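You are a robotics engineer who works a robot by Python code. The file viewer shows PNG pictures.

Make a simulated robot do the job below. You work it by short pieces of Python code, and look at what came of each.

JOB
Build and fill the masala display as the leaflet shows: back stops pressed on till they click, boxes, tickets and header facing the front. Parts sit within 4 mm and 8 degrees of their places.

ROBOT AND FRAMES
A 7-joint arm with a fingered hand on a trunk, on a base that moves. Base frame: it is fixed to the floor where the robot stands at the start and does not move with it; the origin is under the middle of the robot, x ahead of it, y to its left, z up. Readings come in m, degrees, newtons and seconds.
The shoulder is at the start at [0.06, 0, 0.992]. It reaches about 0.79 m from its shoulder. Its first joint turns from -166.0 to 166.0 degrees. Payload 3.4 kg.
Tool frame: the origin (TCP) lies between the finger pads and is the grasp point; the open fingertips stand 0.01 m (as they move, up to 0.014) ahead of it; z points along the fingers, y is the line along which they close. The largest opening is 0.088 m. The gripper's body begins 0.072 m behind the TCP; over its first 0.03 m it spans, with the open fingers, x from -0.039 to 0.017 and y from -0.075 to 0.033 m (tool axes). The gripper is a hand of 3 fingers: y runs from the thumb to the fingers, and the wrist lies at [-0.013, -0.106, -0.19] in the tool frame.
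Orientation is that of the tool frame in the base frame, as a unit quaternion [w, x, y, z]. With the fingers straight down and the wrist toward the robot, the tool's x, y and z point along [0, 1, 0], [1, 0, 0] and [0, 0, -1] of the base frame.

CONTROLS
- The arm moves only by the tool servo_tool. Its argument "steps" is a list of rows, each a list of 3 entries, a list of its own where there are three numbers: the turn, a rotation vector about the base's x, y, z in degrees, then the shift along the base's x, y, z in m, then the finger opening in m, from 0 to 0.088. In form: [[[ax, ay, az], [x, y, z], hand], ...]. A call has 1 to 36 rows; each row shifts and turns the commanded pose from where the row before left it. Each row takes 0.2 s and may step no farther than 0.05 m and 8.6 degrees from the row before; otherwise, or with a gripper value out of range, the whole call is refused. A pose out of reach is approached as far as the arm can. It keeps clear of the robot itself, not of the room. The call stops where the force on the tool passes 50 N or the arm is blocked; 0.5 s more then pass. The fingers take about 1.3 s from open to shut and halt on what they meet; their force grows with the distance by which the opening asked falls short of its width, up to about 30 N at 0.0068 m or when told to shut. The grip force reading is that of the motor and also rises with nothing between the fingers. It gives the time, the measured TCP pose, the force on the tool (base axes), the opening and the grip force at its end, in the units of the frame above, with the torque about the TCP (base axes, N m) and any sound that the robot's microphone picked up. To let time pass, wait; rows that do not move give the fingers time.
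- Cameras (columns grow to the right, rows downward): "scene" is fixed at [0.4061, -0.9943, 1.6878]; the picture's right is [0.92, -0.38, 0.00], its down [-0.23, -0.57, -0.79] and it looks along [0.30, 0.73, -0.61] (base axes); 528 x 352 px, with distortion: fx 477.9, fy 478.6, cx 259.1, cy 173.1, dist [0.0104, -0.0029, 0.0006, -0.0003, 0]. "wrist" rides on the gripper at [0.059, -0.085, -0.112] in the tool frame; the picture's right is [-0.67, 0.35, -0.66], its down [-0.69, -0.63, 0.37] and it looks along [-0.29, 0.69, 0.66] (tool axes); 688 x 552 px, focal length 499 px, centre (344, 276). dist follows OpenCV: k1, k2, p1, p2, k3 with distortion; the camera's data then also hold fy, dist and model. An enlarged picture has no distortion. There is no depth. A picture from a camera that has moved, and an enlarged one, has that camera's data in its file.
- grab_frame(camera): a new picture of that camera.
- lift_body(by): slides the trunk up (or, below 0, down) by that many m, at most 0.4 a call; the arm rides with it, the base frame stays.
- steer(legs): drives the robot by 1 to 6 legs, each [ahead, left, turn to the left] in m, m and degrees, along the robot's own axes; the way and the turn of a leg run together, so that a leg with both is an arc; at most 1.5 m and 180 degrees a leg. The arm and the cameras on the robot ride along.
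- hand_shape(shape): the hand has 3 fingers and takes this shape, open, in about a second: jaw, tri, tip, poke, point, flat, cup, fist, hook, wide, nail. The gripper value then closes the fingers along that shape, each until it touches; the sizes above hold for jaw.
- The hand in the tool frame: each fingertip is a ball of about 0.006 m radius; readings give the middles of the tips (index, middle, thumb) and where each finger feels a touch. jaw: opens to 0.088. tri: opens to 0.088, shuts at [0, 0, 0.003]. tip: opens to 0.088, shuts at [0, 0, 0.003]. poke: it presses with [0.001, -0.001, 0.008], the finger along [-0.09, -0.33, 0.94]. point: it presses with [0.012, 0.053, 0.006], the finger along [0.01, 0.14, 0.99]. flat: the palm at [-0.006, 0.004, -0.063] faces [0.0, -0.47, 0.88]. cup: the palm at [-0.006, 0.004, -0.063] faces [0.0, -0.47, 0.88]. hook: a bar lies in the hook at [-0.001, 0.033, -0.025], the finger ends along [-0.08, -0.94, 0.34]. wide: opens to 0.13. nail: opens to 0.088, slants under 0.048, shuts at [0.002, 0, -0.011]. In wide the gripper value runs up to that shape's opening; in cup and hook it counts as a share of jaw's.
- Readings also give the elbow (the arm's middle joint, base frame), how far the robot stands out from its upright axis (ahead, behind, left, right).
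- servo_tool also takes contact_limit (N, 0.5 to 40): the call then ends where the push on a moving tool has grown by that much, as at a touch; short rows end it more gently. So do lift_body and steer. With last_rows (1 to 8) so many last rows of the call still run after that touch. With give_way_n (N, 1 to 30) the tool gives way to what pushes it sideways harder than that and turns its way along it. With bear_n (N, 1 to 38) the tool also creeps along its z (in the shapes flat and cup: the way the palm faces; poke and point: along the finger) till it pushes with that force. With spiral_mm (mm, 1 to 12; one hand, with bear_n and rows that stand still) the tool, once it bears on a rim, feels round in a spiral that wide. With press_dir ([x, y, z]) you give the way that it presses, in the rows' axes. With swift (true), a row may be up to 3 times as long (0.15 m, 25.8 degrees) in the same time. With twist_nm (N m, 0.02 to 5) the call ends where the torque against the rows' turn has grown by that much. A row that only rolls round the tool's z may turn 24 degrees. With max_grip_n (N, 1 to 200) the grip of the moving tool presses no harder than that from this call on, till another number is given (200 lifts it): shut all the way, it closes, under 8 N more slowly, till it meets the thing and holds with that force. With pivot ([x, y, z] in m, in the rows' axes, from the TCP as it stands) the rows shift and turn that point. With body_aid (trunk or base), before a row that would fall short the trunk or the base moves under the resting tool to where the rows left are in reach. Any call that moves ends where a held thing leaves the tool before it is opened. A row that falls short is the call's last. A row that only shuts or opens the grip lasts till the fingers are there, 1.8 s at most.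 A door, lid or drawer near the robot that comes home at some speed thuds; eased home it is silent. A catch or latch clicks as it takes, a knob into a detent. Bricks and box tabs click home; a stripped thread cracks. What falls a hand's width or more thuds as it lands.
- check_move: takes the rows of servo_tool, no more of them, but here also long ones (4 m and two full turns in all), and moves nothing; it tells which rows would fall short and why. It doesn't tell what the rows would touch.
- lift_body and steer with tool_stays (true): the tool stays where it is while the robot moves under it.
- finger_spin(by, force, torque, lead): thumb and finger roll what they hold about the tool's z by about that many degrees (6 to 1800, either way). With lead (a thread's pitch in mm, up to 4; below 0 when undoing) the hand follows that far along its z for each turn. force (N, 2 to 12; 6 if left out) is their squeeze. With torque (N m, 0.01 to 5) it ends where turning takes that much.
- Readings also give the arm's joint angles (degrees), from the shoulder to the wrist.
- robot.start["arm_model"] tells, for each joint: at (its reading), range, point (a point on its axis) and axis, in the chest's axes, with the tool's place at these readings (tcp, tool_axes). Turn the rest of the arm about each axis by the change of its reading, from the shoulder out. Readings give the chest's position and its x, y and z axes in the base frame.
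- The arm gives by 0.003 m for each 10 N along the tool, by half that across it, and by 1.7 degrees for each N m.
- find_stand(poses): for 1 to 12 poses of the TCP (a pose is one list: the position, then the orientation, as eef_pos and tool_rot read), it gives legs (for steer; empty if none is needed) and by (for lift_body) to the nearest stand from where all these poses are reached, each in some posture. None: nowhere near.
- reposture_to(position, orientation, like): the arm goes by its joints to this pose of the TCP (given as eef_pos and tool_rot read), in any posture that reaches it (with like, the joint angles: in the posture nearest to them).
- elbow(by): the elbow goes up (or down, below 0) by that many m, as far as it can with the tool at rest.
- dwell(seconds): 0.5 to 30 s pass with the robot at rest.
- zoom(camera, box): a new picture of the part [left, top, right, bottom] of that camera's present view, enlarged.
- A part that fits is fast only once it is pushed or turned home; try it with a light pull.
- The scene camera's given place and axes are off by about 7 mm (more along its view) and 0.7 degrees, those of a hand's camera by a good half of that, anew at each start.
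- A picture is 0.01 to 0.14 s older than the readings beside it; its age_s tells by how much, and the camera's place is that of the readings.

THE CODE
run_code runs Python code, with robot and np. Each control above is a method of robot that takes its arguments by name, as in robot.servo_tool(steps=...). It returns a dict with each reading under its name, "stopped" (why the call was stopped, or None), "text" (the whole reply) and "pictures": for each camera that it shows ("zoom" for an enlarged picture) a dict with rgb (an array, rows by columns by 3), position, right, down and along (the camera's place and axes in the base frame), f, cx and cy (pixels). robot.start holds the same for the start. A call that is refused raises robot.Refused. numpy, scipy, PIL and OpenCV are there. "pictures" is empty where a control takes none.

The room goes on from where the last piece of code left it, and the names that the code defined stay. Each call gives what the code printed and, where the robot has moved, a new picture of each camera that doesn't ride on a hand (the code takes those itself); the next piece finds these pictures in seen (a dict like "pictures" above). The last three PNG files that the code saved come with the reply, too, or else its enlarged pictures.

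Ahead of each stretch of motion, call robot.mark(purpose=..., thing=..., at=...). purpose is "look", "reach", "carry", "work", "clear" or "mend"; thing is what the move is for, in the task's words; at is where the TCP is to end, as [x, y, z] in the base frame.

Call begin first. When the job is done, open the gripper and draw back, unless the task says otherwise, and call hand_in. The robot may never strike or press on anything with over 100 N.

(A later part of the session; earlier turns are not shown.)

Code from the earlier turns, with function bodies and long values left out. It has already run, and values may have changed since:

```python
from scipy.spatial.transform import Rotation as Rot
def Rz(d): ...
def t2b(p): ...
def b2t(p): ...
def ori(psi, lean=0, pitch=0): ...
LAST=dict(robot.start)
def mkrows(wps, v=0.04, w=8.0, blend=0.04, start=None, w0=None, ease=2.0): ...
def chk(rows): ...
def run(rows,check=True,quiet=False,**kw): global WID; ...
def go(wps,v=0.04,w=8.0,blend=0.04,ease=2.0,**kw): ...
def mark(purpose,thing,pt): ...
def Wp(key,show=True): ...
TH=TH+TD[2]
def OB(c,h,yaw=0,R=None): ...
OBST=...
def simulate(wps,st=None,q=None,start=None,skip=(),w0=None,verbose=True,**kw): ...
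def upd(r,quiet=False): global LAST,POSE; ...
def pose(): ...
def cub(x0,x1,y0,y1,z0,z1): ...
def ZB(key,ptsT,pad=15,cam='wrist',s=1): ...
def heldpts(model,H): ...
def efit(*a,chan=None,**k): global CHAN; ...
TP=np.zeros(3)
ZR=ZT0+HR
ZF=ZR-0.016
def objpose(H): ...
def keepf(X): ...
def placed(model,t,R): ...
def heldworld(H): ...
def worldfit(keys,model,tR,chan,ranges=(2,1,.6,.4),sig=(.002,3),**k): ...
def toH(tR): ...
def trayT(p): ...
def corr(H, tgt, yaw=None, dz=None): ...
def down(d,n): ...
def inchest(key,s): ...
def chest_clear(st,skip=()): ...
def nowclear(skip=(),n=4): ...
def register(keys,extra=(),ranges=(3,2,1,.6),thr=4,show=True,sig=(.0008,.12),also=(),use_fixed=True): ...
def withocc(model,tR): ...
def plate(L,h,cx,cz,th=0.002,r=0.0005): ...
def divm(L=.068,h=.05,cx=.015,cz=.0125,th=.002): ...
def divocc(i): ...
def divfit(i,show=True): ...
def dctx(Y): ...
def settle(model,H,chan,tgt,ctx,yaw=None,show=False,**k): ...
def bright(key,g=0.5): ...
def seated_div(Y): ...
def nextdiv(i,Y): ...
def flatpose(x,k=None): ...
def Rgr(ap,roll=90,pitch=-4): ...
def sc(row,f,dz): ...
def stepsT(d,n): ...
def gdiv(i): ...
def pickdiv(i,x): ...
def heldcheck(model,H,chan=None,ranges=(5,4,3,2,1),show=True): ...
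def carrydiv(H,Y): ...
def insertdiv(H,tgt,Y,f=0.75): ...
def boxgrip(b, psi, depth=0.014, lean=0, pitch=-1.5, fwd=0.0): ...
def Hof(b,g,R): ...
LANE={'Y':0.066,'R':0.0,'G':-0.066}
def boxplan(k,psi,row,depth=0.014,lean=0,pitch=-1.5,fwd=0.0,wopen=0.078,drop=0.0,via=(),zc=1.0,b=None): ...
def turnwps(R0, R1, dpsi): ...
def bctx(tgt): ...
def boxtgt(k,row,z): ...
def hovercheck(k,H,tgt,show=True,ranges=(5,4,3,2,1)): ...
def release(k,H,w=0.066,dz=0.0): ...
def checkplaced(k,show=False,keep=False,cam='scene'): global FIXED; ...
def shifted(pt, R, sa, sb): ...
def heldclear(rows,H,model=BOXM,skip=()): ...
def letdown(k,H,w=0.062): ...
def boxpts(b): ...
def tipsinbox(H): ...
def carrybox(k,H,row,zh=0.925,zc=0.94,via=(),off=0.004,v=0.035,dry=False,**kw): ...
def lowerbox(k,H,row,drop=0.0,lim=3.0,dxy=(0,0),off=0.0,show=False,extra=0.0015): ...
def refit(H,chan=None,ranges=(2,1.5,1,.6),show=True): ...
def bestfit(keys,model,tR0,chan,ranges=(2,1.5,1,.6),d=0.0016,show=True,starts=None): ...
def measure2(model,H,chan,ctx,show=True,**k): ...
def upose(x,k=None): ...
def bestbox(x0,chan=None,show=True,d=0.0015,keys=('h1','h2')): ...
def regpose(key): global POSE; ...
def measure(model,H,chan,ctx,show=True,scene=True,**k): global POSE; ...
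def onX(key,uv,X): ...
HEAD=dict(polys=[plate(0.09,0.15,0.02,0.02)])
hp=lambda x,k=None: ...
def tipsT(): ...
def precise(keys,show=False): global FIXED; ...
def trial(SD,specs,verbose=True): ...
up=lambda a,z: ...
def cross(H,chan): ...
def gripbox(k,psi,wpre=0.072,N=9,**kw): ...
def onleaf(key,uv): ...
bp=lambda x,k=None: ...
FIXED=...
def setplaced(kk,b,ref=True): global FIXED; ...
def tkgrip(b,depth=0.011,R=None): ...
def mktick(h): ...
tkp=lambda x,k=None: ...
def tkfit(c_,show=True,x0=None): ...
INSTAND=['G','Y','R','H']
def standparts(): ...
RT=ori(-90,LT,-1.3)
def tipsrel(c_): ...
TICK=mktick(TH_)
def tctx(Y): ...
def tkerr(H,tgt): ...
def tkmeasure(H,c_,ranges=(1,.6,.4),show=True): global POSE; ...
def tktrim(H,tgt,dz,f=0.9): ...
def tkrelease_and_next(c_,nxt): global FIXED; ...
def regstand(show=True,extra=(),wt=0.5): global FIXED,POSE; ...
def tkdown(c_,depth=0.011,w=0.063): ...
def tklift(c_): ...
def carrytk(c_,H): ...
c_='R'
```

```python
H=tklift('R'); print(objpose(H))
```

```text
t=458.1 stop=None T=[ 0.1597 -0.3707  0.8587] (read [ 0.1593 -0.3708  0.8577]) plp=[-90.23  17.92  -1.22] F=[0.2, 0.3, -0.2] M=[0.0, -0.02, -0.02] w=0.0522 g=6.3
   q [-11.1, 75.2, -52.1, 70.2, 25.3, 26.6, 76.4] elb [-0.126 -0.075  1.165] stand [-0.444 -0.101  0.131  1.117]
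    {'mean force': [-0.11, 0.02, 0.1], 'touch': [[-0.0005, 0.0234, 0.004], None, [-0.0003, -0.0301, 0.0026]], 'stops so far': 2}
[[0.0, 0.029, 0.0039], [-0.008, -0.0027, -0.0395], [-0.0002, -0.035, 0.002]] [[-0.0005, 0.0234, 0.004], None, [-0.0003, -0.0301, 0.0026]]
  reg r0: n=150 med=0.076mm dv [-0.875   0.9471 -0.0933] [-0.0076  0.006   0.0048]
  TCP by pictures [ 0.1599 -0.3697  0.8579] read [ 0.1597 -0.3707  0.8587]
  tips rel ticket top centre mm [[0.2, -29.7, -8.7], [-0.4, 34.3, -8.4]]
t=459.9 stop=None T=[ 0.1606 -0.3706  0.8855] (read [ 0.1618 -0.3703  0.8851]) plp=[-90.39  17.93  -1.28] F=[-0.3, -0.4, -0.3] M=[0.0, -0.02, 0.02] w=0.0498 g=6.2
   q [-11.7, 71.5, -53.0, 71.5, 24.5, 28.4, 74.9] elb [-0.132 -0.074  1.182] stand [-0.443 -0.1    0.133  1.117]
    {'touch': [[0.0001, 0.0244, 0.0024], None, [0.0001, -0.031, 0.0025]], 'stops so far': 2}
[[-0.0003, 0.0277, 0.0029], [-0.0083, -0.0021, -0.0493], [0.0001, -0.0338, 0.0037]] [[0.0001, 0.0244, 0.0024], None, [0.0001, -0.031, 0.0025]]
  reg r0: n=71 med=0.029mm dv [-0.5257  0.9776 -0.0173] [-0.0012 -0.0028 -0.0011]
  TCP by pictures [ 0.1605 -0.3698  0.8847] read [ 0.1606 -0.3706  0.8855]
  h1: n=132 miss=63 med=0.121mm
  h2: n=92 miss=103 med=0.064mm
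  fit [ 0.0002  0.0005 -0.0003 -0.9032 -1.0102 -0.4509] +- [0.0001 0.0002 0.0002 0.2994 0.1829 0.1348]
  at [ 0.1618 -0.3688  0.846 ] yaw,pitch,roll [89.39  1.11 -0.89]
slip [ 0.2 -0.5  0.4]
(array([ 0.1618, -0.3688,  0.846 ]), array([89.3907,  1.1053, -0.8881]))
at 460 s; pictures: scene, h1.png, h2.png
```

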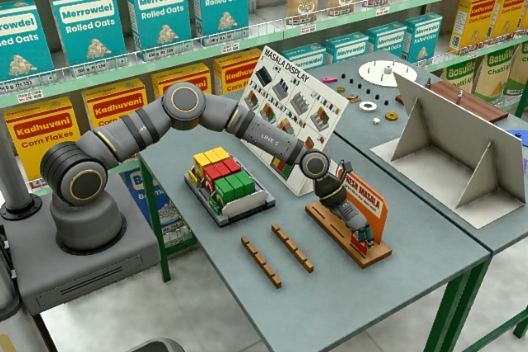

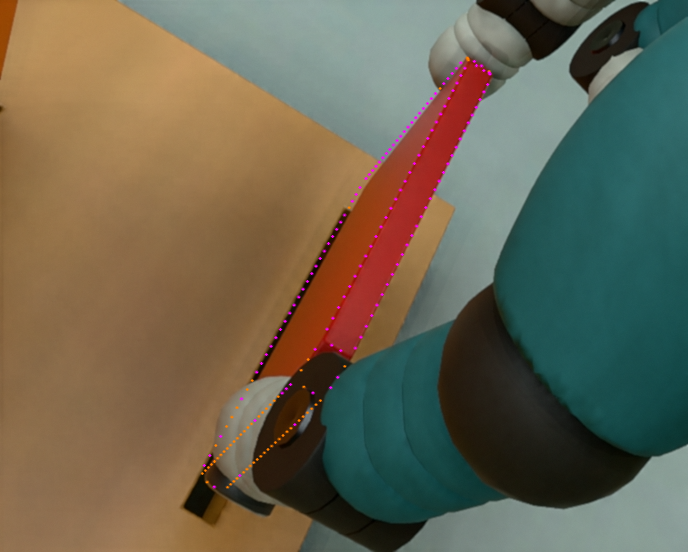

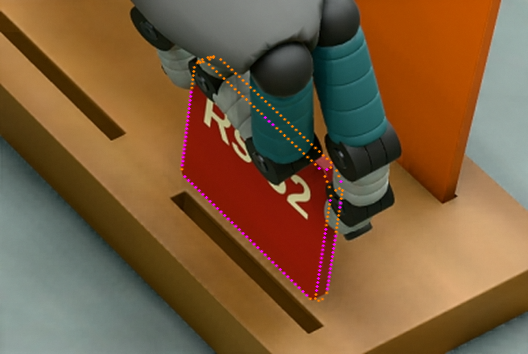

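```python
rows,tgt,pt=carrytk(c_,H); print(tgt,pt,len(rows))
mark('carry','red ticket',pt+[0,0,-0.01])
run(rows); print('  touch',LAST.get('touch'))
H2=tkmeasure(H,c_,ranges=(1.5,1,.6)); tkerr(H2,tgt); print('slip',((H2[0]-H[0])*1000).round(1)); tipsT()
```

```text
17 rows; q [-104.   62.  -69.  127.   27.   43.  116.] margin 18 elb [-0.41  0.14  1.23] [(0.001, 'fingers', 'div-0.033'), (0.003, 'thumb', 'div0.033'), (0.006, 'fingers', 'pG3'), (0.006, 'fingers', 'pR3'), (0.006, 'fingers', 'ptG'), (0.008, 'thumb', 'ptY')]
held [(0.008, 'div-0.033'), (0.008, 'div0.033'), (0.011, 'tstand'), (0.013, 'ptG'), (0.013, 'ptY'), (0.016, 'pR3')]
True 
[-0.0761  0.0004  0.8521] [-0.0767 -0.0014  0.8908] 22
t=465.4 stop=None T=[-0.0787 -0.0018  0.8932] (read [-0.078  -0.0012  0.8929]) plp=[-89.48  17.36  -0.04] F=[-0.1, 0.2, -0.3] M=[0.0, -0.01, 0.01] w=0.0481 g=6.3
   q [-104.9, 62.3, -69.6, 127.5, 28.2, 43.6, 114.4] elb [-0.414  0.136  1.229] stand [-0.444 -0.1    0.133  1.118]
    {'touch': [[0.0003, 0.0253, 0.004], None, [-0.0003, -0.0285, 0.002]], 'stops so far': 2}
  touch [[0.0003, 0.0253, 0.004], None, [-0.0003, -0.0285, 0.002]]
  reg h0: n=980 med=0.193mm  reg h4: n=418 med=0.128mm  reg h1: n=284 med=0.151mm dv [-1.6225  1.5775  0.2826] [0.2196 0.3795 0.2029]
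  h1: n=135 miss=60 med=0.048mm
  h2: n=86 miss=104 med=0.057mm
  fit [-0.0002  0.0018  0.0019  1.2093  0.7484  0.8367] +- [0.0001 0.0002 0.0001 0.357  0.1143 0.1007]
  at [-0.0778  0.0022  0.8552] yaw,pitch,roll [90.87 -1.11  0.25]
err mm [-1.72  1.76  3.12] yaw 0.87 side tilt -1.11 fore-aft tilt 0.25
slip [ 0.6 -1.8 -1.8]
  tips T [[-0.0771, -0.0293, 0.8887], [-0.1013, 0.0011, 0.9366], [-0.0784, 0.0331, 0.8896]]
at 465 s; pictures: scene, h4.png, h1.png, h2.png
```

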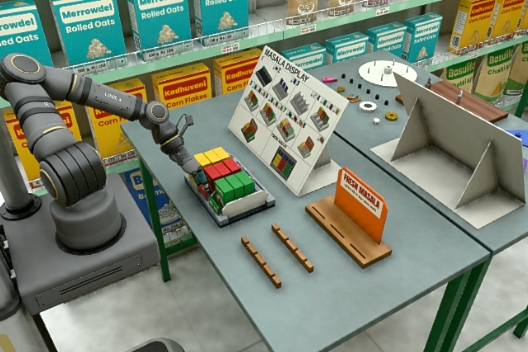

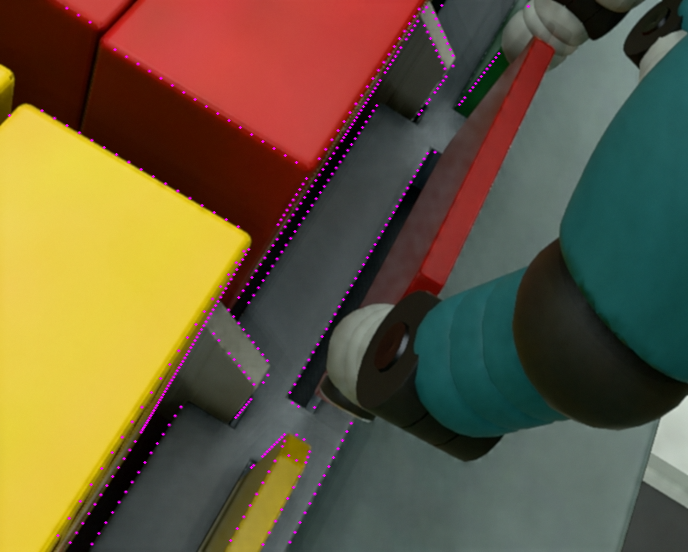

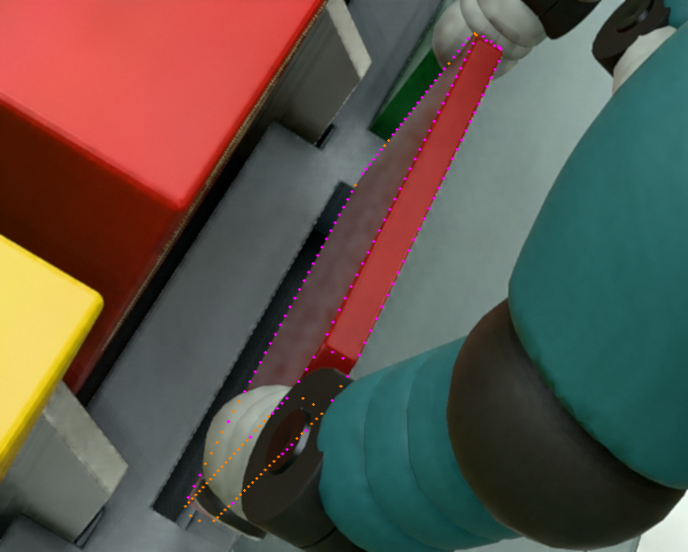

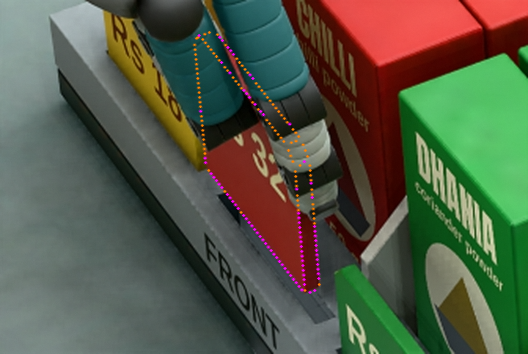

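```python
H=H2; tgt=trayT((-0.0762,LANE[c_]+0.0001,ZR+0.0025))
H=tktrim(H,tgt,-0.005); tipsT()
```

```text
t=466.2 stop=None T=[-0.0768 -0.0012  0.8886] (read [-0.0762 -0.0021  0.8884]) plp=[-90.37  17.47  -0.95] F=[-0.7, -0.7, -0.9] M=[-0.01, 0.02, 0.0] w=0.0481 g=6.3
   q [-104.1, 63.9, -68.5, 126.3, 28.4, 44.2, 115.5] elb [-0.412  0.137  1.222] stand [-0.444 -0.1    0.133  1.118]
    {'touch': [[0.0002, 0.0253, 0.0042], None, [-0.0006, -0.0291, 0.0017]], 'stops so far': 2}
  reg h0: n=820 med=0.204mm  reg h4: n=310 med=0.144mm  reg h1: n=202 med=0.194mm dv [-0.7576  1.5447  1.8586] [0.3398 0.2223 0.0781]
  h1: n=137 miss=58 med=0.039mm
  h2: n=79 miss=104 med=0.051mm
  fit [-0.      0.0001 -0.0003  0.5331  0.0726 -0.0593] +- [0.     0.0002 0.0001 0.2975 0.0802 0.0763]
  at [-0.0761  0.0007  0.8496] yaw,pitch,roll [90.15 -0.68  0.08]
err mm [ 0.14  0.12 -0.01] yaw 0.15 side tilt -0.68 fore-aft tilt 0.08
  tips T [[-0.0759, -0.0303, 0.8838], [-0.0998, 0.0011, 0.9311], [-0.0764, 0.0321, 0.8837]]
at 466 s; pictures: scene, h1.png, h2.png
```

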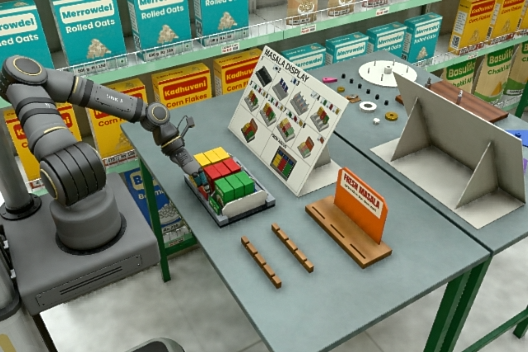

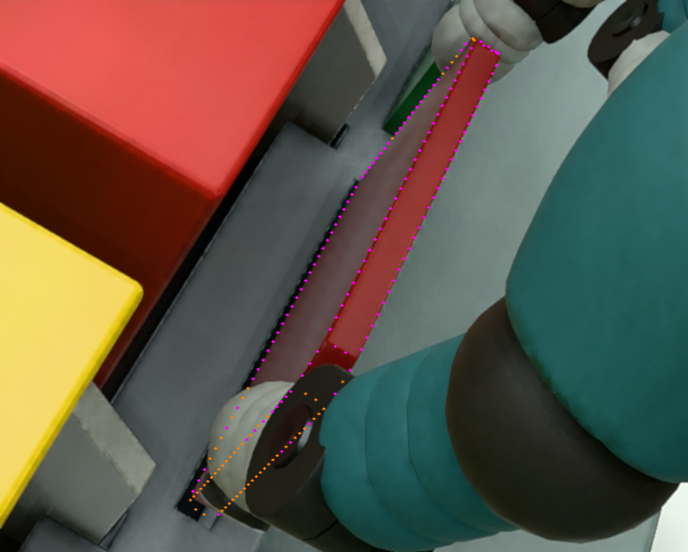

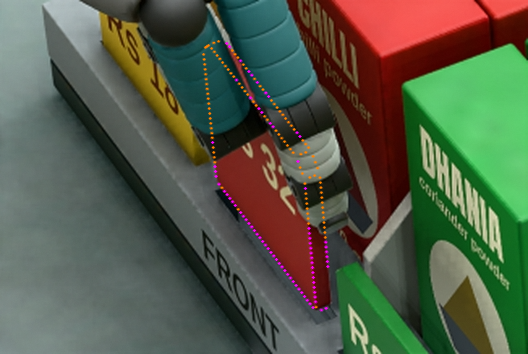

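```python
run([sc(corr(H,tgt,yaw=90+TP[2],dz=0),0.7,-0.0008)]+down(0.006,3),check=False,contact_limit=2.5)
H2=tkmeasure(H,c_,ranges=(1.5,1,.6)); tkerr(H2,trayT((-0.076,LANE[c_],ZF)));  print('slip',((H2[0]-H[0])*1000).round(1)); tipsT()
```

```text
t=467.3 stop=None T=[-0.0768 -0.0019  0.8809] (read [-0.0773 -0.0015  0.8807]) plp=[-90.45  17.22  -1.5 ] F=[-1.3, 0.9, -0.5] M=[-0.01, 0.0, -0.02] w=0.0481 g=6.3
   q [-103.4, 64.8, -67.3, 125.8, 28.8, 44.0, 115.8] elb [-0.411  0.139  1.219] stand [-0.444 -0.1    0.133  1.118]
    {'touch': [[0.0003, 0.0255, 0.0032], None, [0.0, -0.0291, 0.0019]], 'stops so far': 2}
  reg h0: n=663 med=0.208mm  reg h4: n=178 med=0.111mm  reg h1: n=112 med=0.134mm dv [0.3124 1.2502 0.7189] [0.3024 0.1353 0.0332]
  h1: n=108 miss=44 med=0.054mm
  h2: n=36 miss=101 med=0.089mm
  fit [ 0.0004 -0.0002 -0.0004  0.6492 -0.478  -0.1099] +- [0.0001 0.0003 0.0002 0.5025 0.2242 0.1214]
  at [-0.0765 -0.0002  0.8428] yaw,pitch,roll [90.02 -0.76 -0.23]
err mm [-0.45 -0.6  11.71] yaw 0.02 side tilt -0.76 fore-aft tilt -0.23
slip [0.2 0.3 0.5]
  tips T [[-0.0764, -0.0306, 0.8778], [-0.1002, 0.0013, 0.9249], [-0.0769, 0.0318, 0.8771]]
at 467 s; pictures: scene, h4.png, h1.png, h2.png
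```

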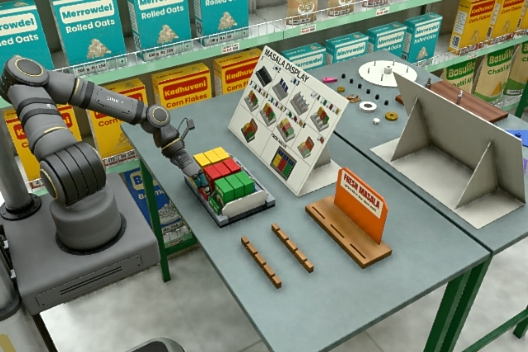

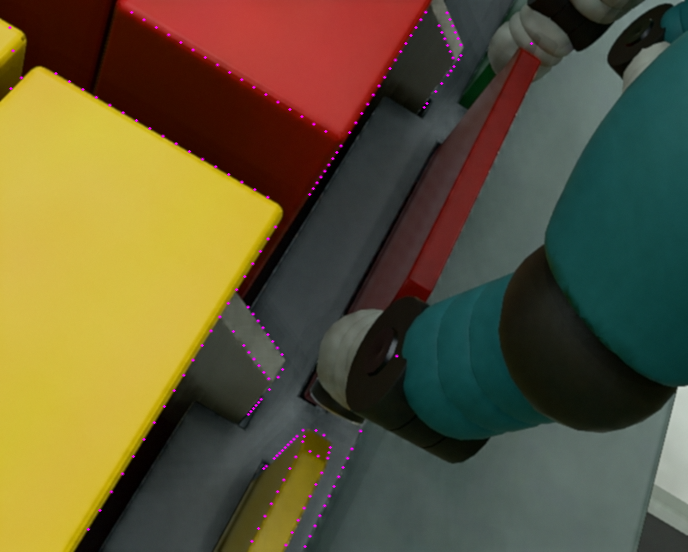

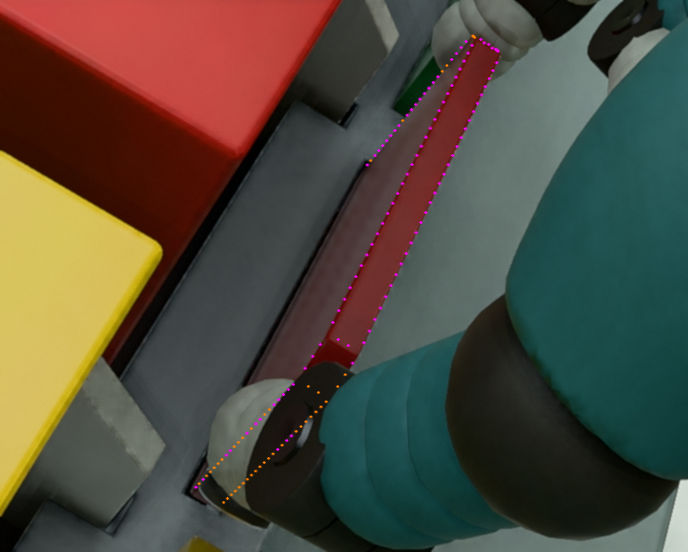

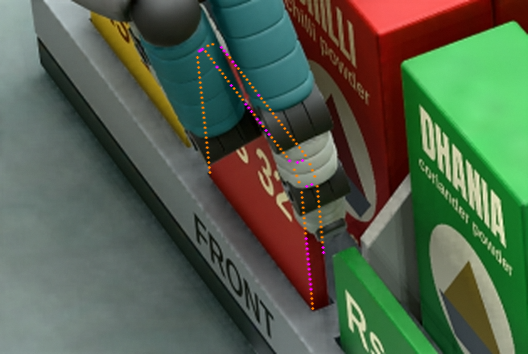

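```python
p=b2t(pose()[0]); mark('clear','red ticket',p+[-0.004,0,0.08])
run([[[0,0,0],[0,0,0],0.058]]); tipsT()
Hs=toH((t2b(trayT((-0.076,0,ZF))),Rz(TH+90+TP[2])))
H2=tkmeasure(Hs,c_,ranges=(1.5,1,.6)); tkerr(H2,trayT((-0.076,LANE[c_],ZF)))
```

```text
t=468.6 stop=None T=[-0.0768 -0.0018  0.8811] (read [-0.0772 -0.0014  0.8808]) plp=[-90.45  17.24  -1.46] F=[0.0, 1.0, 0.8] M=[-0.01, 0.01, -0.01] w=0.0585 g=0.1
   q [-103.4, 64.8, -67.3, 125.8, 28.8, 44.0, 115.8] elb [-0.411  0.139  1.219] stand [-0.444 -0.1    0.133  1.118]
    {'mean force': [0.1, 0.04, 0.06], 'stops so far': 2}
  tips T [[-0.0759, -0.0355, 0.878], [-0.0966, 0.0021, 0.9181], [-0.0763, 0.0336, 0.8783]]
  reg h0: n=711 med=0.215mm  reg h4: n=230 med=0.118mm  reg h1: n=163 med=0.146mm dv [0.2443 1.2475 0.7462] [0.2912 0.1252 0.0583]
  h1: n=85 miss=41 med=0.051mm
  h2: n=40 miss=71 med=0.094mm
  fit [ 0.0002  0.0003  0.0002 -0.4755  0.4336  0.991 ] +- [0.0003 0.0007 0.0003 0.8932 0.4067 0.1974]
  at [-0.0765 -0.0001  0.8307] yaw,pitch,roll [91.03  0.72  0.45]
err mm [-0.45 -0.53 -0.45] yaw 1.03 side tilt 0.72 fore-aft tilt 0.45
at 469 s; pictures: scene, h4.png, h1.png, h2.png
```

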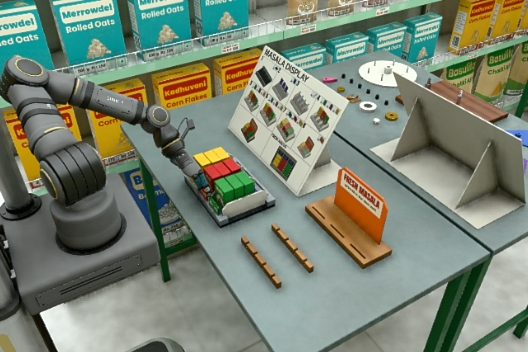

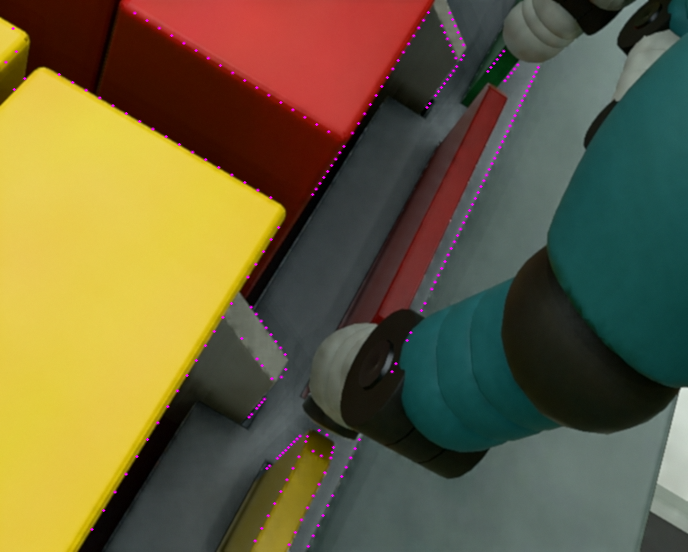

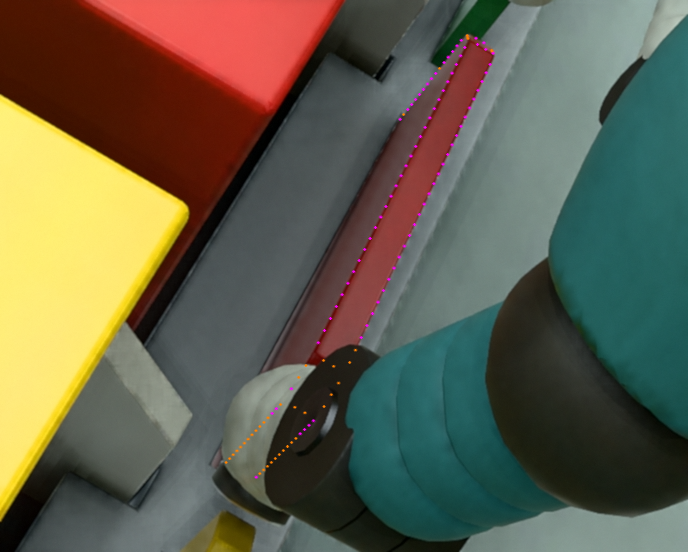

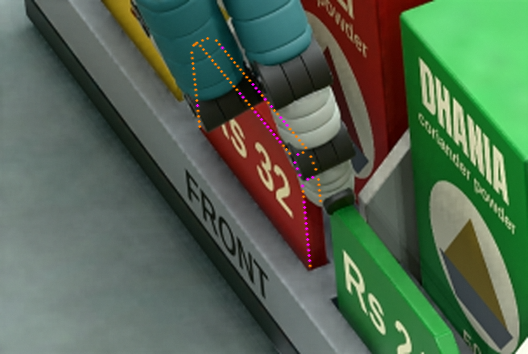

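```python
FIXED.append((dict(TICK,name='tR'),t2b(trayT((-0.076,LANE['R'],ZF))),Rz(TH+90+TP[2]))); OBST['ptR']=OB(trayT((-0.076,LANE['R'],ZF+.022)),[.002,.027,.022])
print(HEAD['polys'][0]['V'])
for k in ['header','header2','header3','leaflet','leaflet2','shelf','chest']: print(k,OBST[k])
ZB('a',[np.array([0.221+a,-0.2889+b,z]) for a in (-.01,.01) for b in (-.095,.095) for z in (0.83,0.98)],pad=3,cam='scene',s=1)
```

```text
[[-0.0895 -0.0015  0.0005]
 [-0.0895  0.0015  0.0005]
 [ 0.0895 -0.0015  0.0005]
 [ 0.0895  0.0015  0.0005]
 [ 0.0895 -0.0015  0.1298]
 [ 0.0895  0.0015  0.1298]
 [ 0.0698 -0.0015  0.1495]
 [ 0.0698  0.0015  0.1495]
 [-0.0698 -0.0015  0.1495]
 [-0.0698  0.0015  0.1495]
 [-0.0895 -0.0015  0.1298]
 [-0.0895  0.0015  0.1298]]
header (array([ 0.221, -0.288,  0.9  ]), array([0.004, 0.07 , 0.076]), array([[1., 0., 0.],
       [0., 1., 0.],
       [0., 0., 1.]]))
header2 (array([ 0.221, -0.288,  0.89 ]), array([0.004, 0.09 , 0.066]), array([[1., 0., 0.],
       [0., 1., 0.],
       [0., 0., 1.]]))
header3 (array([ 0.221, -0.218,  0.956]), array([0.004 , 0.0142, 0.0142]), array([[ 1.    ,  0.    ,  0.    ],
       [ 0.    ,  0.7071, -0.7071],
       [ 0.    ,  0.7071,  0.7071]]))
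leaflet (array([0.2315, 0.0975, 0.9525]), array([0.004 , 0.2085, 0.152 ]), array([[ 0.8717,  0.    ,  0.4901],
       [ 0.    ,  1.    ,  0.    ],
       [-0.4901,  0.    ,  0.8717]]))
leaflet2 (array([ 0.602 , -0.249 ,  0.9524]), array([0.004 , 0.209 , 0.1538]), array([[ 0.8619,  0.    , -0.507 ],
       [-0.    ,  1.    ,  0.    ],
       [ 0.507 ,  0.    ,  0.8619]]))
shelf (array([0.3  , 0.785, 1.   ]), array([0.85, 0.2 , 1.  ]), array([[1., 0., 0.],
       [0., 1., 0.],
       [0., 0., 1.]]))
chest (array([-0.4042, -0.0653,  0.93  ]), array([0.143, 0.152, 0.05 ]), array([[ 1.    , -0.0023,  0.    ],
       [ 0.0023,  1.    ,  0.    ],
       [ 0.    ,  0.    ,  1.    ]]))
at 469 s; pictures: a.png
```

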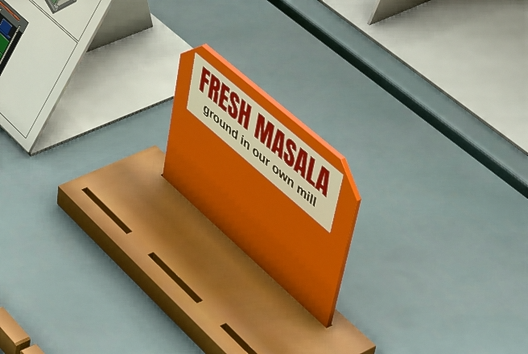

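```python
HEADT=dict(polys=[plate(0.09,0.15,0.02,0.02)])
standocc=placed(dict(polys=[cub(-.3,.3,-.3,.3,-0.05,0.0145)]),np.zeros(3),np.eye(3))
for X0 in (0.2208,):
  for h0 in (0.15,0.156):
    def pf(x,k):
        R=Rz(TH)@Rot.from_rotvec(np.radians([0,x[2],0])).as_matrix()@Rz(90+x[3])
        return t2b([X0+x[4],-0.2889+x[0],0.82+(h0-0.15)+x[1]]),R
    x=efit(['a'],dict(HEADT,occ=standocc),pf,np.zeros(5),[.002,.004,2,.3,.0005],ranges=(4,3,2,1,.6),chan='orange')
    t,R=pf(x,0); print(h0,'foot',b2t(t),'top',b2t(t+R@[0,0,0.15]))
```

```text
a: n=387 miss=87 med=0.150mm
  fit [ 0.0038 -0.0051  1.7072  0.0984  0.0033] +- [0.0013 0.0014 0.1368 0.121  0.0015]
0.15 foot [ 0.2241 -0.2851  0.8149] top [ 0.2286 -0.2851  0.9649]
  a: n=387 miss=87 med=0.151mm
  fit [ 0.0038 -0.0111  1.7064  0.1001  0.0034] +- [0.0013 0.0014 0.1368 0.121  0.0015]
0.156 foot [ 0.2242 -0.2851  0.8149] top [ 0.2286 -0.2851  0.9648]
at 469 s; pictures: a.png
```

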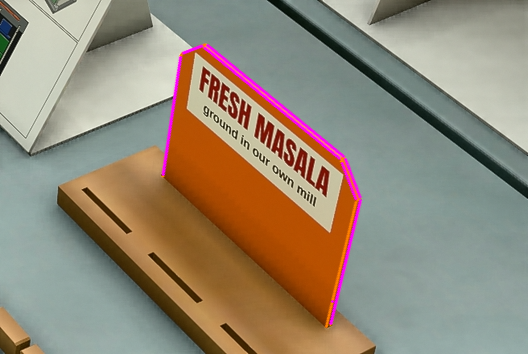

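```python
HEAD=HEADT
OBST['header']=OB([0.2235,-0.2889,0.895],[.005,.07,.075]); OBST['header2']=OB([0.2235,-0.2889,0.885],[.005,.09,.065]); OBST['header3']=(np.array([0.225,-0.2189,0.95]),)+tuple(OBST['header3'][1:])
p=b2t(pose()[0]); R0=pose()[1]
for lean in (0,-10,10):
    RH=ori(0,lean,-4); g=np.array([0.2247,-0.2889,0.952])
    wps=[(p+[-0.004,0,0.03],None,0.058),(np.r_[p[0]-0.002,p[1],0.96],RT,0.058),(np.array([0.07,-0.15,1.01]),ori(-45,9+lean/2,-2),0.058),(g+[0,0,0.048],RH,0.058)]
    q,st_=simulate(wps,skip=['table','tray'],blend=0.03)
    q,st_=simulate([(g,RH,0.02)],q=q,start=st_,w0=0.088,skip=['table','tray'])
    wp2=[(g+[0,0,0.03],RH,0.004),(np.array([0.115,-0.235,1.04]),RH,.004),(np.array([0.09,0,1.04]),RH,.004),(np.array([0.076,0,0.985]),RH,.004),(np.array([0.076,0,0.963]),RH,.004)]
    simulate(wp2,q=q,start=st_,w0=0.004,skip=['table','tray','header','header2','header3'])
    print(chk(mkrows(wps+[(g,RH,0.02)]+wp2,v=0.3,w=40,ease=0.01)))
```

```text
16 rows; q [ 29.  52.  12.  58.  11.  33. -32.] margin 16 elb [-0.18 -0.2   1.25] [(0.002, 'fingers', 'div-0.033'), (0.003, 'thumb', 'div0.033'), (0.004, 'thumb', 'ptR'), (0.005, 'thumb', 'ptY'), (0.006, 'fingers', 'ptG'), (0.008, 'fingers', 'pG3')]
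4 rows; q [ 30.  56.  14.  60.  12.  27. -35.] margin 56 elb [-0.18 -0.21  1.23] [(0.003, 'thumb', 'header'), (0.003, 'thumb', 'header2'), (0.005, 'fingers', 'header'), (0.005, 'fingers', 'header2'), (0.031, 'palm', 'header'), (0.039, 'fingers', 'header3')]
14 rows; q [-37.  21. -25. 119. -41.   3.  57.] margin 28 elb [-0.28 -0.04  1.35] [(0.051, 'thumb', 'pR1'), (0.059, 'thumb', 'stopM'), (0.062, 'thumb', 'pG1'), (0.063, 'fingers', 'pR1'), (0.063, 'thumb', 'pY2'), (0.069, 'fingers', 'pG1')]
(True, 'every row is in reach\nfingertips at the last pose, as now bent (base frame): [[0.81, 0.016, 0.961], [0.772, 0.002, 1.005], [0.741, 0.005, 0.959]]')
16 rows; q [ 21.  48.   3.  64.   7.  27. -29.] margin 17 elb [-0.18 -0.18  1.27] [(0.003, 'fingers', 'div-0.033'), (0.003, 'thumb', 'div0.033'), (0.004, 'thumb', 'ptR'), (0.005, 'thumb', 'ptY'), (0.006, 'fingers', 'ptG'), (0.008, 'fingers', 'pG3')]
4 rows; q [ 22.  53.   4.  65.   8.  21. -30.] margin 62 elb [-0.17 -0.18  1.25] [(0.003, 'thumb', 'header'), (0.003, 'thumb', 'header2'), (0.005, 'fingers', 'header'), (0.005, 'fingers', 'header2'), (0.032, 'palm', 'header'), (0.039, 'fingers', 'header3')]
14 rows; q [-52.  25. -37. 116. -47.  10.  63.] margin 31 elb [-0.28 -0.    1.34] [(0.051, 'thumb', 'pR1'), (0.059, 'thumb', 'stopM'), (0.062, 'thumb', 'pG1'), (0.063, 'fingers', 'pR1'), (0.063, 'thumb', 'pY2'), (0.068, 'fingers', 'stopM')]
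(True, 'every row is in reach\nfingertips at the last pose, as now bent (base frame): [[0.81, 0.016, 0.961], [0.771, 0.009, 1.006], [0.741, 0.005, 0.959]]')
16 rows; q [ 36.  58.  23.  51.  11.  40. -32.] margin 15 elb [-0.18 -0.23  1.23] [(0.002, 'fingers', 'div-0.033'), (0.003, 'thumb', 'div0.033'), (0.004, 'thumb', 'ptR'), (0.005, 'thumb', 'ptY'), (0.006, 'fingers', 'ptG'), (0.008, 'fingers', 'pG3')]
4 rows; q [ 37.  62.  24.  53.  11.  35. -35.] margin 49 elb [-0.18 -0.23  1.21] [(0.003, 'thumb', 'header'), (0.003, 'thumb', 'header2'), (0.005, 'fingers', 'header'), (0.005, 'fingers', 'header2'), (0.028, 'palm', 'header'), (0.038, 'fingers', 'header3')]
14 rows; q [ -5.  19.   4. 120.  -8.  -1.  20.] margin 27 elb [-0.27 -0.09  1.35] [(0.051, 'thumb', 'pR1'), (0.059, 'thumb', 'stopM'), (0.062, 'fingers', 'pR1'), (0.062, 'thumb', 'pY2'), (0.063, 'thumb', 'pG1'), (0.067, 'fingers', 'stopM')]
(True, 'every row is in reach\nfingertips at the last pose, as now bent (base frame): [[0.81, 0.016, 0.961], [0.773, -0.005, 1.003], [0.741, 0.006, 0.959]]')
at 469 s; pictures: scene
```

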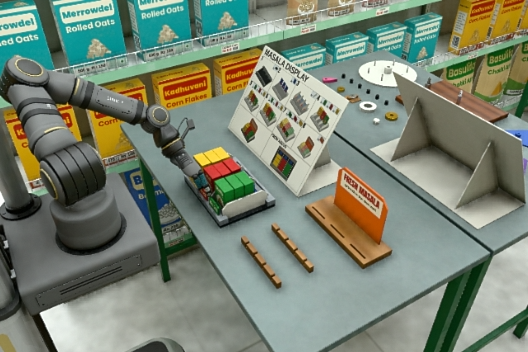

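```python
RH=ori(0,0,-2.5); g=np.array([0.2247,-0.2889,0.952])
wps=[(p+[-0.004,0,0.03],None,0.058),(np.r_[p[0]-0.002,p[1],0.96],RT,0.058),(np.array([0.07,-0.15,1.01]),ori(-45,9,-2),0.07),(g+[0,0,0.045],RH,0.08)]
simulate(wps,skip=['table','tray'],blend=0.03)
mark('reach','header',g); go(wps,blend=0.03)
upd(robot.hand_shape(shape='jaw')); WID=0.088; print(LAST['fingertips'])
Wp('w0')
ZB('t2',[trayT((-0.076+a,y,z)) for a in (-.015,.015) for y in (-.11,.11) for z in (0.84,0.885)],pad=4,cam='scene',s=1)
```

```text
16 rows; q [ 27.  53.  10.  56.  12.  35. -31.] margin 16 elb [-0.18 -0.2   1.25] [(0.002, 'fingers', 'div-0.033'), (0.003, 'thumb', 'div0.033'), (0.004, 'thumb', 'ptR'), (0.005, 'thumb', 'ptY'), (0.006, 'fingers', 'ptG'), (0.008, 'fingers', 'pG3')]
t=473.0 stop=None T=[ 0.2266 -0.2901  0.9984] (read [ 0.2256 -0.2882  0.9975]) plp=[-0.14  0.22 -2.09] F=[0.2, -0.2, -0.3] M=[0.02, 0.02, 0.0] w=0.0798 g=0.1
   q [25.4, 54.0, 6.8, 53.6, 14.9, 37.0, -31.9] elb [-0.175 -0.197  1.246] stand [-0.444 -0.101  0.133  1.119]
    {'stops so far': 2}
t=473.9 stop=None T=[ 0.2267 -0.2902  0.9985] (read [ 0.2257 -0.2882  0.9975]) plp=[-0.15  0.23 -2.1 ] F=[-0.1, -0.2, -0.1] M=[0.0, -0.01, 0.01] w=0.0798 g=0.0
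   q [25.4, 54.0, 6.8, 53.6, 14.9, 37.1, -31.9] elb [-0.175 -0.197  1.246] stand [-0.444 -0.101  0.133  1.119]
    {'stops so far': 2}
[[0.0048, 0.0455, 0.0041], [-0.0093, 0.0444, 0.0039], [-0.0002, -0.0497, 0.001]]
at 474 s; pictures: scene, w0.png, t2.png
```

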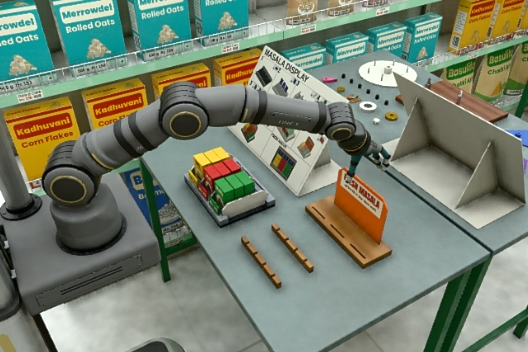

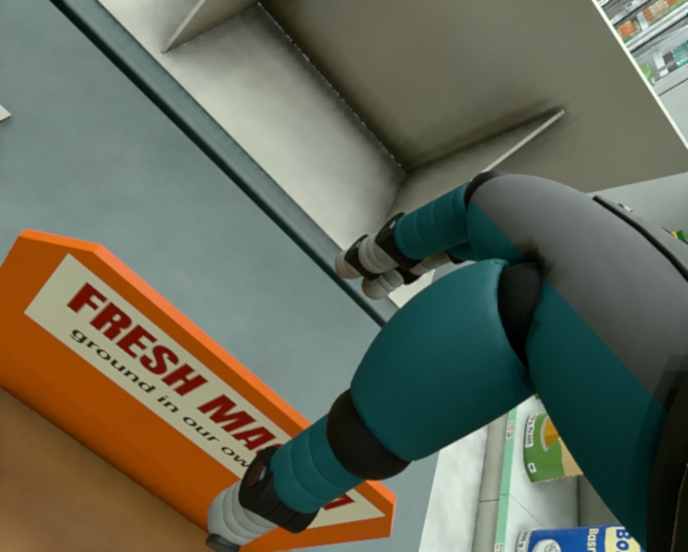

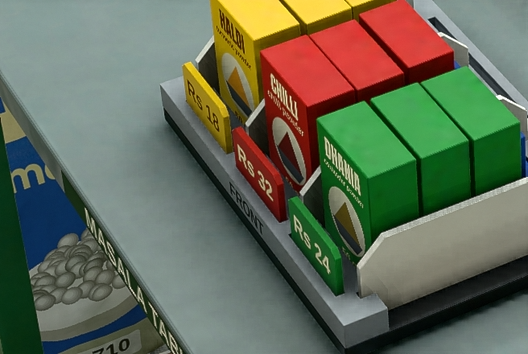

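```python
Wp('w0',False)
ZB('a',[np.array([0.221+a,-0.2889+b,z]) for a in (-.01,.01) for b in (-.095,.095) for z in (0.83,0.98)],pad=3,cam='scene',s=1)
Rh=Rz(TH)@Rot.from_rotvec(np.radians([0,1.7,0])).as_matrix()@Rz(90)
th_,Rh=worldfit(['w0','a'],dict(HEAD,occ=standocc),(t2b([0.2208,-0.2889,0.82]),Rh),'orange',ranges=(4,3,2,1,.6),sig=(.002,2))
print('top',b2t(th_+Rh@[0,0,0.15]),'grip',b2t(th_+Rh@[0,0,0.132]))
```

```text
w0: n=244 miss=174 med=0.179mm
  a: n=349 miss=125 med=0.108mm
  fit [-0.001  -0.0007 -0.001  -0.3852  0.2689 -0.1688] +- [0.0002 0.0002 0.0002 0.1241 0.1178 0.0492]
  at [ 0.2197 -0.2895  0.819 ] yaw,pitch,roll [89.83  0.34  2.02]
top [ 0.225  -0.2886  0.9689] grip [ 0.2244 -0.2887  0.9509]
at 474 s; pictures: w0.png, a.png
```

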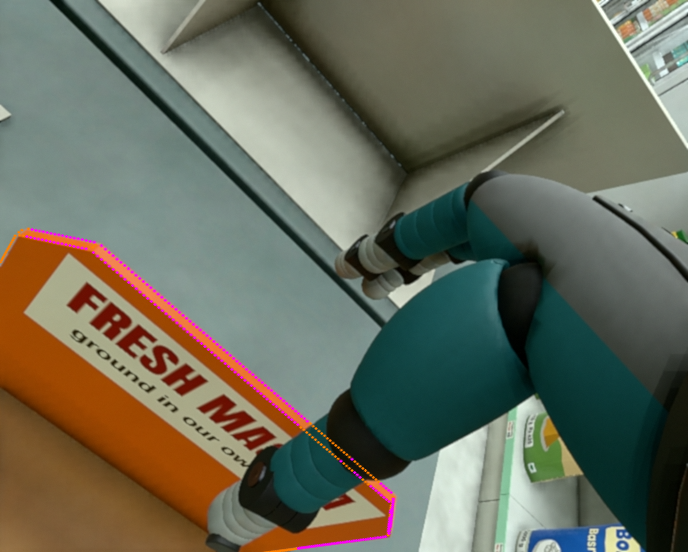

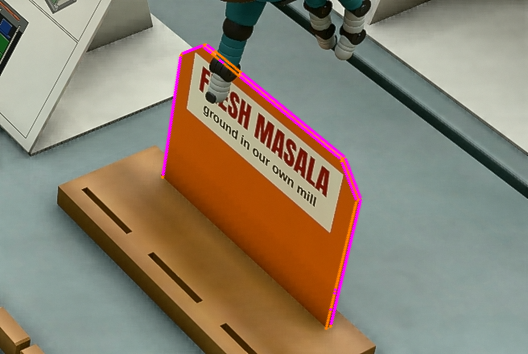

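```python
WID=0.08; RH=ori(-0.1,0,-2.3); g=np.array([0.2244,-0.2880,0.953])
rows=mkrows([(g+[0.0008,0,0.026],RH,0.04),(g,RH,0.02)],v=0.012,ease=1)+[[[0,0,0],[0,0,0],0.02]]
run(rows,contact_limit=5); tipsT()
Wp('w0',False)
ZB('a',[np.array([0.221+a,-0.2889+b,z]) for a in (-.01,.01) for b in (-.095,.095) for z in (0.83,0.98)],pad=3,cam='scene',s=1)
th_,Rh=worldfit(['w0','a'],dict(HEAD,occ=standocc),(th_,Rh),'orange',ranges=(3,2,1,.6),sig=(.002,1))
print('top',b2t(th_+Rh@[0,0,0.15]),'grip',b2t(th_+Rh@[0,0,0.132])); t,R=pose(); print('tips in plate frame',[(Rh.T@(t+R@np.array(a)-th_)*1000).round(1) for a in LAST['fingertips']])
```

```text
t=476.7 stop=None T=[ 0.2224 -0.2858  0.9525] (read [ 0.2226 -0.2862  0.9522]) plp=[-0.26  0.12 -2.21] F=[0.6, -0.1, -1.0] M=[-0.01, -0.01, 0.0] w=0.0214 g=0.0
   q [26.6, 56.2, 8.6, 58.6, 15.7, 30.1, -34.8] elb [-0.17  -0.202  1.234] stand [-0.443 -0.101  0.133  1.119]
    {'stops so far': 2}
  tips T [[0.2355, -0.2805, 0.9511], [0.2389, -0.2951, 0.95], [0.2091, -0.2857, 0.9502]]
  w0: n=306 miss=92 med=0.100mm
  a: n=306 miss=168 med=0.270mm
  fit [ 0.0013  0.0014  0.0006  0.2733 -0.2913  0.0088] +- [0.0001 0.0001 0.0001 0.078  0.0755 0.0403]
  at [ 0.2212 -0.2882  0.8195] yaw,pitch,roll [89.84  0.11  1.7 ]
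top [ 0.2257 -0.288   0.9695] grip [ 0.2251 -0.288   0.9515]
tips in plate frame [array([  7.6, -10.3, 131.9]), array([ -7. , -13.9, 130.9]), array([  2.2,  16. , 130.3])]
at 477 s; pictures: scene, w0.png, a.png
```

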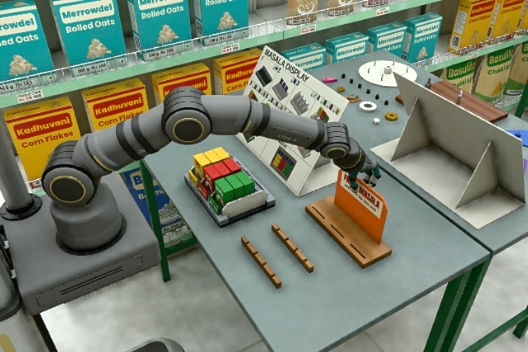

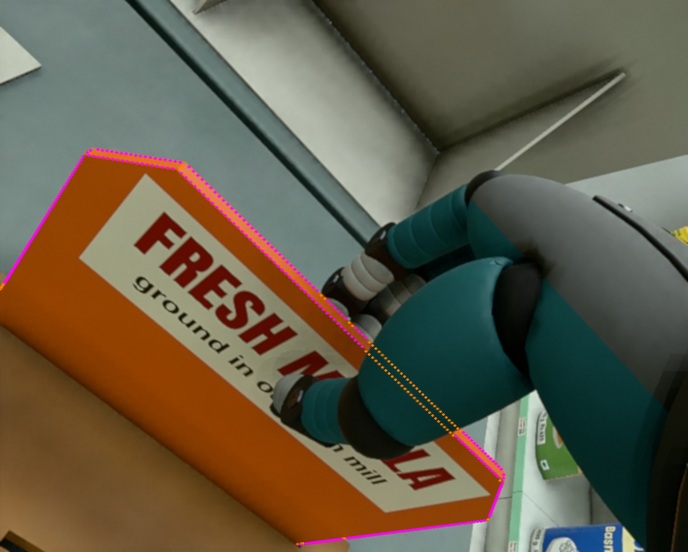

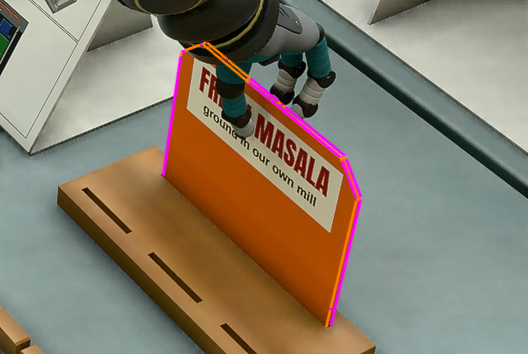

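```python
run([[[0,0,0],[0,0,0],0.0]],max_grip_n=10); print(LAST['fingertips'])
Wp('w0',False)
ZB('a',[np.array([0.221+a,-0.2889+b,z]) for a in (-.01,.01) for b in (-.095,.095) for z in (0.83,0.98)],pad=3,cam='scene',s=1)
th_,Rh=worldfit(['w0','a'],dict(HEAD,occ=standocc),(th_,Rh),'orange',ranges=(4,3,2,1,.6),sig=(.002,2))
print('top',b2t(th_+Rh@[0,0,0.15]),'grip',b2t(th_+Rh@[0,0,0.132])); t,R=pose(); print('tips in plate frame',[(Rh.T@(t+R@np.array(a)-th_)*1000).round(1) for a in LAST['fingertips']])
H=toH((th_,Rh))
```

```text
t=478.1 stop=None T=[ 0.2224 -0.2858  0.9523] (read [ 0.2227 -0.2862  0.952 ]) plp=[-0.25  0.12 -2.21] F=[0.0, 0.6, 0.0] M=[-0.02, 0.04, -0.01] w=0.0 g=9.9
   q [26.6, 56.2, 8.6, 58.6, 15.7, 30.1, -34.8] elb [-0.17  -0.202  1.234] stand [-0.443 -0.101  0.133  1.119]
    {'mean force': [-0.03, -0.02, 0.05], 'touch': [[0.0052, 0.0011, 0.0036], [-0.0096, 0.0011, 0.0028], [-0.0006, -0.0034, 0.0038]], 'stops so far': 2}
[[0.0048, 0.0049, 0.003], [-0.0096, 0.0041, 0.0028], [-0.0003, -0.0069, 0.0019]]
  w0: n=314 miss=84 med=0.107mm
  a: n=295 miss=179 med=0.304mm
  fit [-0.0004 -0.0003  0.0006  0.1964 -0.8876 -0.1595] +- [0.0001 0.0001 0.0001 0.0763 0.0747 0.0425]
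  at [ 0.2208 -0.2884  0.8201] yaw,pitch,roll [89.68  0.05  0.79]
top [ 0.2228 -0.2883  0.9701] grip [ 0.2226 -0.2883  0.9521]
tips in plate frame [array([  7.4,  -4.8, 129.5]), array([ -7. ,  -4. , 129.6]), array([  2.2,   7. , 130. ])]
at 478 s; pictures: scene, w0.png, a.png
```

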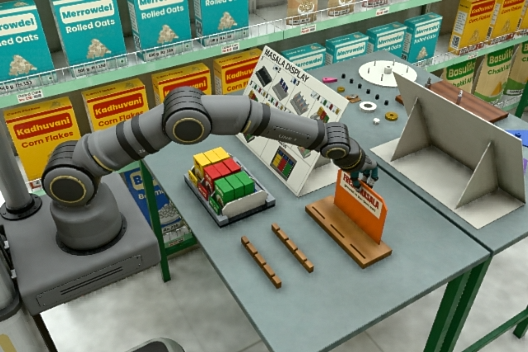

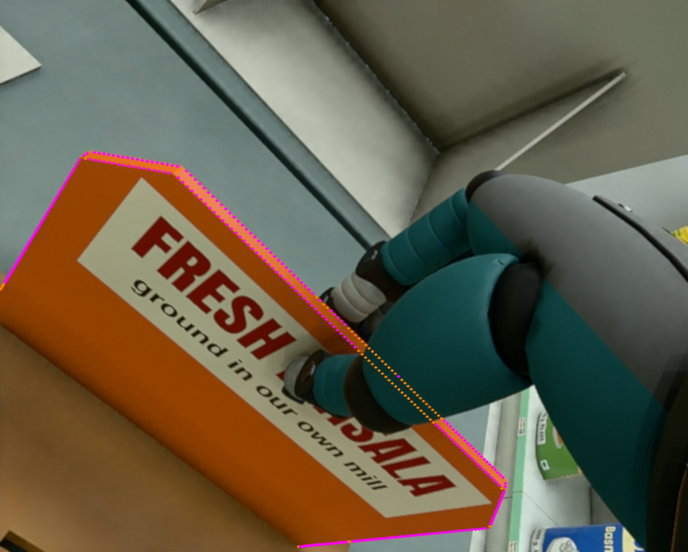

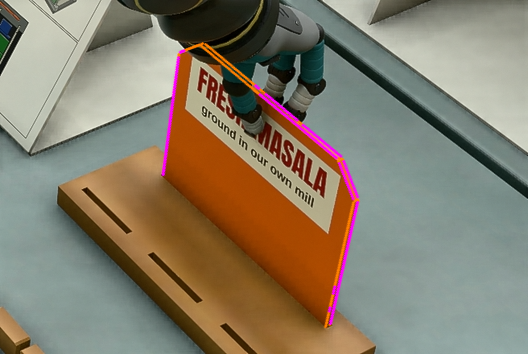

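```python
mark('carry','header',trayT((0.076,0,0.963)))
run(stepsT([0.0003,0,0.002],1)+stepsT([0.0003,0,0.026],6),check=False,contact_limit=8); print(LAST['fingertips'])
for k in ['header','header2','header3']: OBST.pop(k)
INSTAND.remove('H')
def hdcheck(H,ranges=(4,3,2,1,.6)):
    Wp('w0',False); ZB('a',heldpts(HEAD,H),pad=3,cam='scene',s=1)
    H2=toH(worldfit(['w0','a'],HEAD,heldworld(H),'orange',ranges=ranges,sig=(.002,2)))
    t,R=pose(); th_,Rh=heldworld(H2); print('tips in plate frame',[(Rh.T@(t+R@np.array(a)-th_)*1000).round(1) for a in LAST['fingertips']]); return H2
H2=hdcheck(H)
```

```text
t=480.1 stop=None T=[ 0.2234 -0.288   0.9795] (read [ 0.2235 -0.2874  0.9799]) plp=[-0.2   0.13 -2.19] F=[-0.4, 0.1, 0.0] M=[0.01, 0.02, 0.0] w=0.0 g=9.6
   q [26.0, 54.3, 7.7, 56.7, 15.2, 33.7, -33.1] elb [-0.173 -0.199  1.242] stand [-0.444 -0.101  0.133  1.119]
    {'touch': [[0.0053, 0.0012, 0.003], [-0.0084, 0.0008, 0.0034], [0.0, -0.003, 0.0028]], 'stops so far': 2}
[[0.0048, 0.0049, 0.003], [-0.0091, 0.0061, 0.0027], [-0.0003, -0.0069, 0.0019]]
  w0: n=380 miss=157 med=0.138mm
  a: n=442 miss=183 med=0.136mm
  fit [-0.0007  0.0015 -0.0001  0.5189  0.248   0.3414] +- [0.0001 0.0001 0.0001 0.065  0.0442 0.0328]
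  at [ 0.2213 -0.289   0.8472] yaw,pitch,roll [90.07 -0.51  0.97]
tips in plate frame [array([  6.9,  -4.9, 129.6]), array([ -7.,  -6., 130.]), array([  1.9,   7. , 130.1])]
at 480 s; pictures: scene, w0.png, a.png
```

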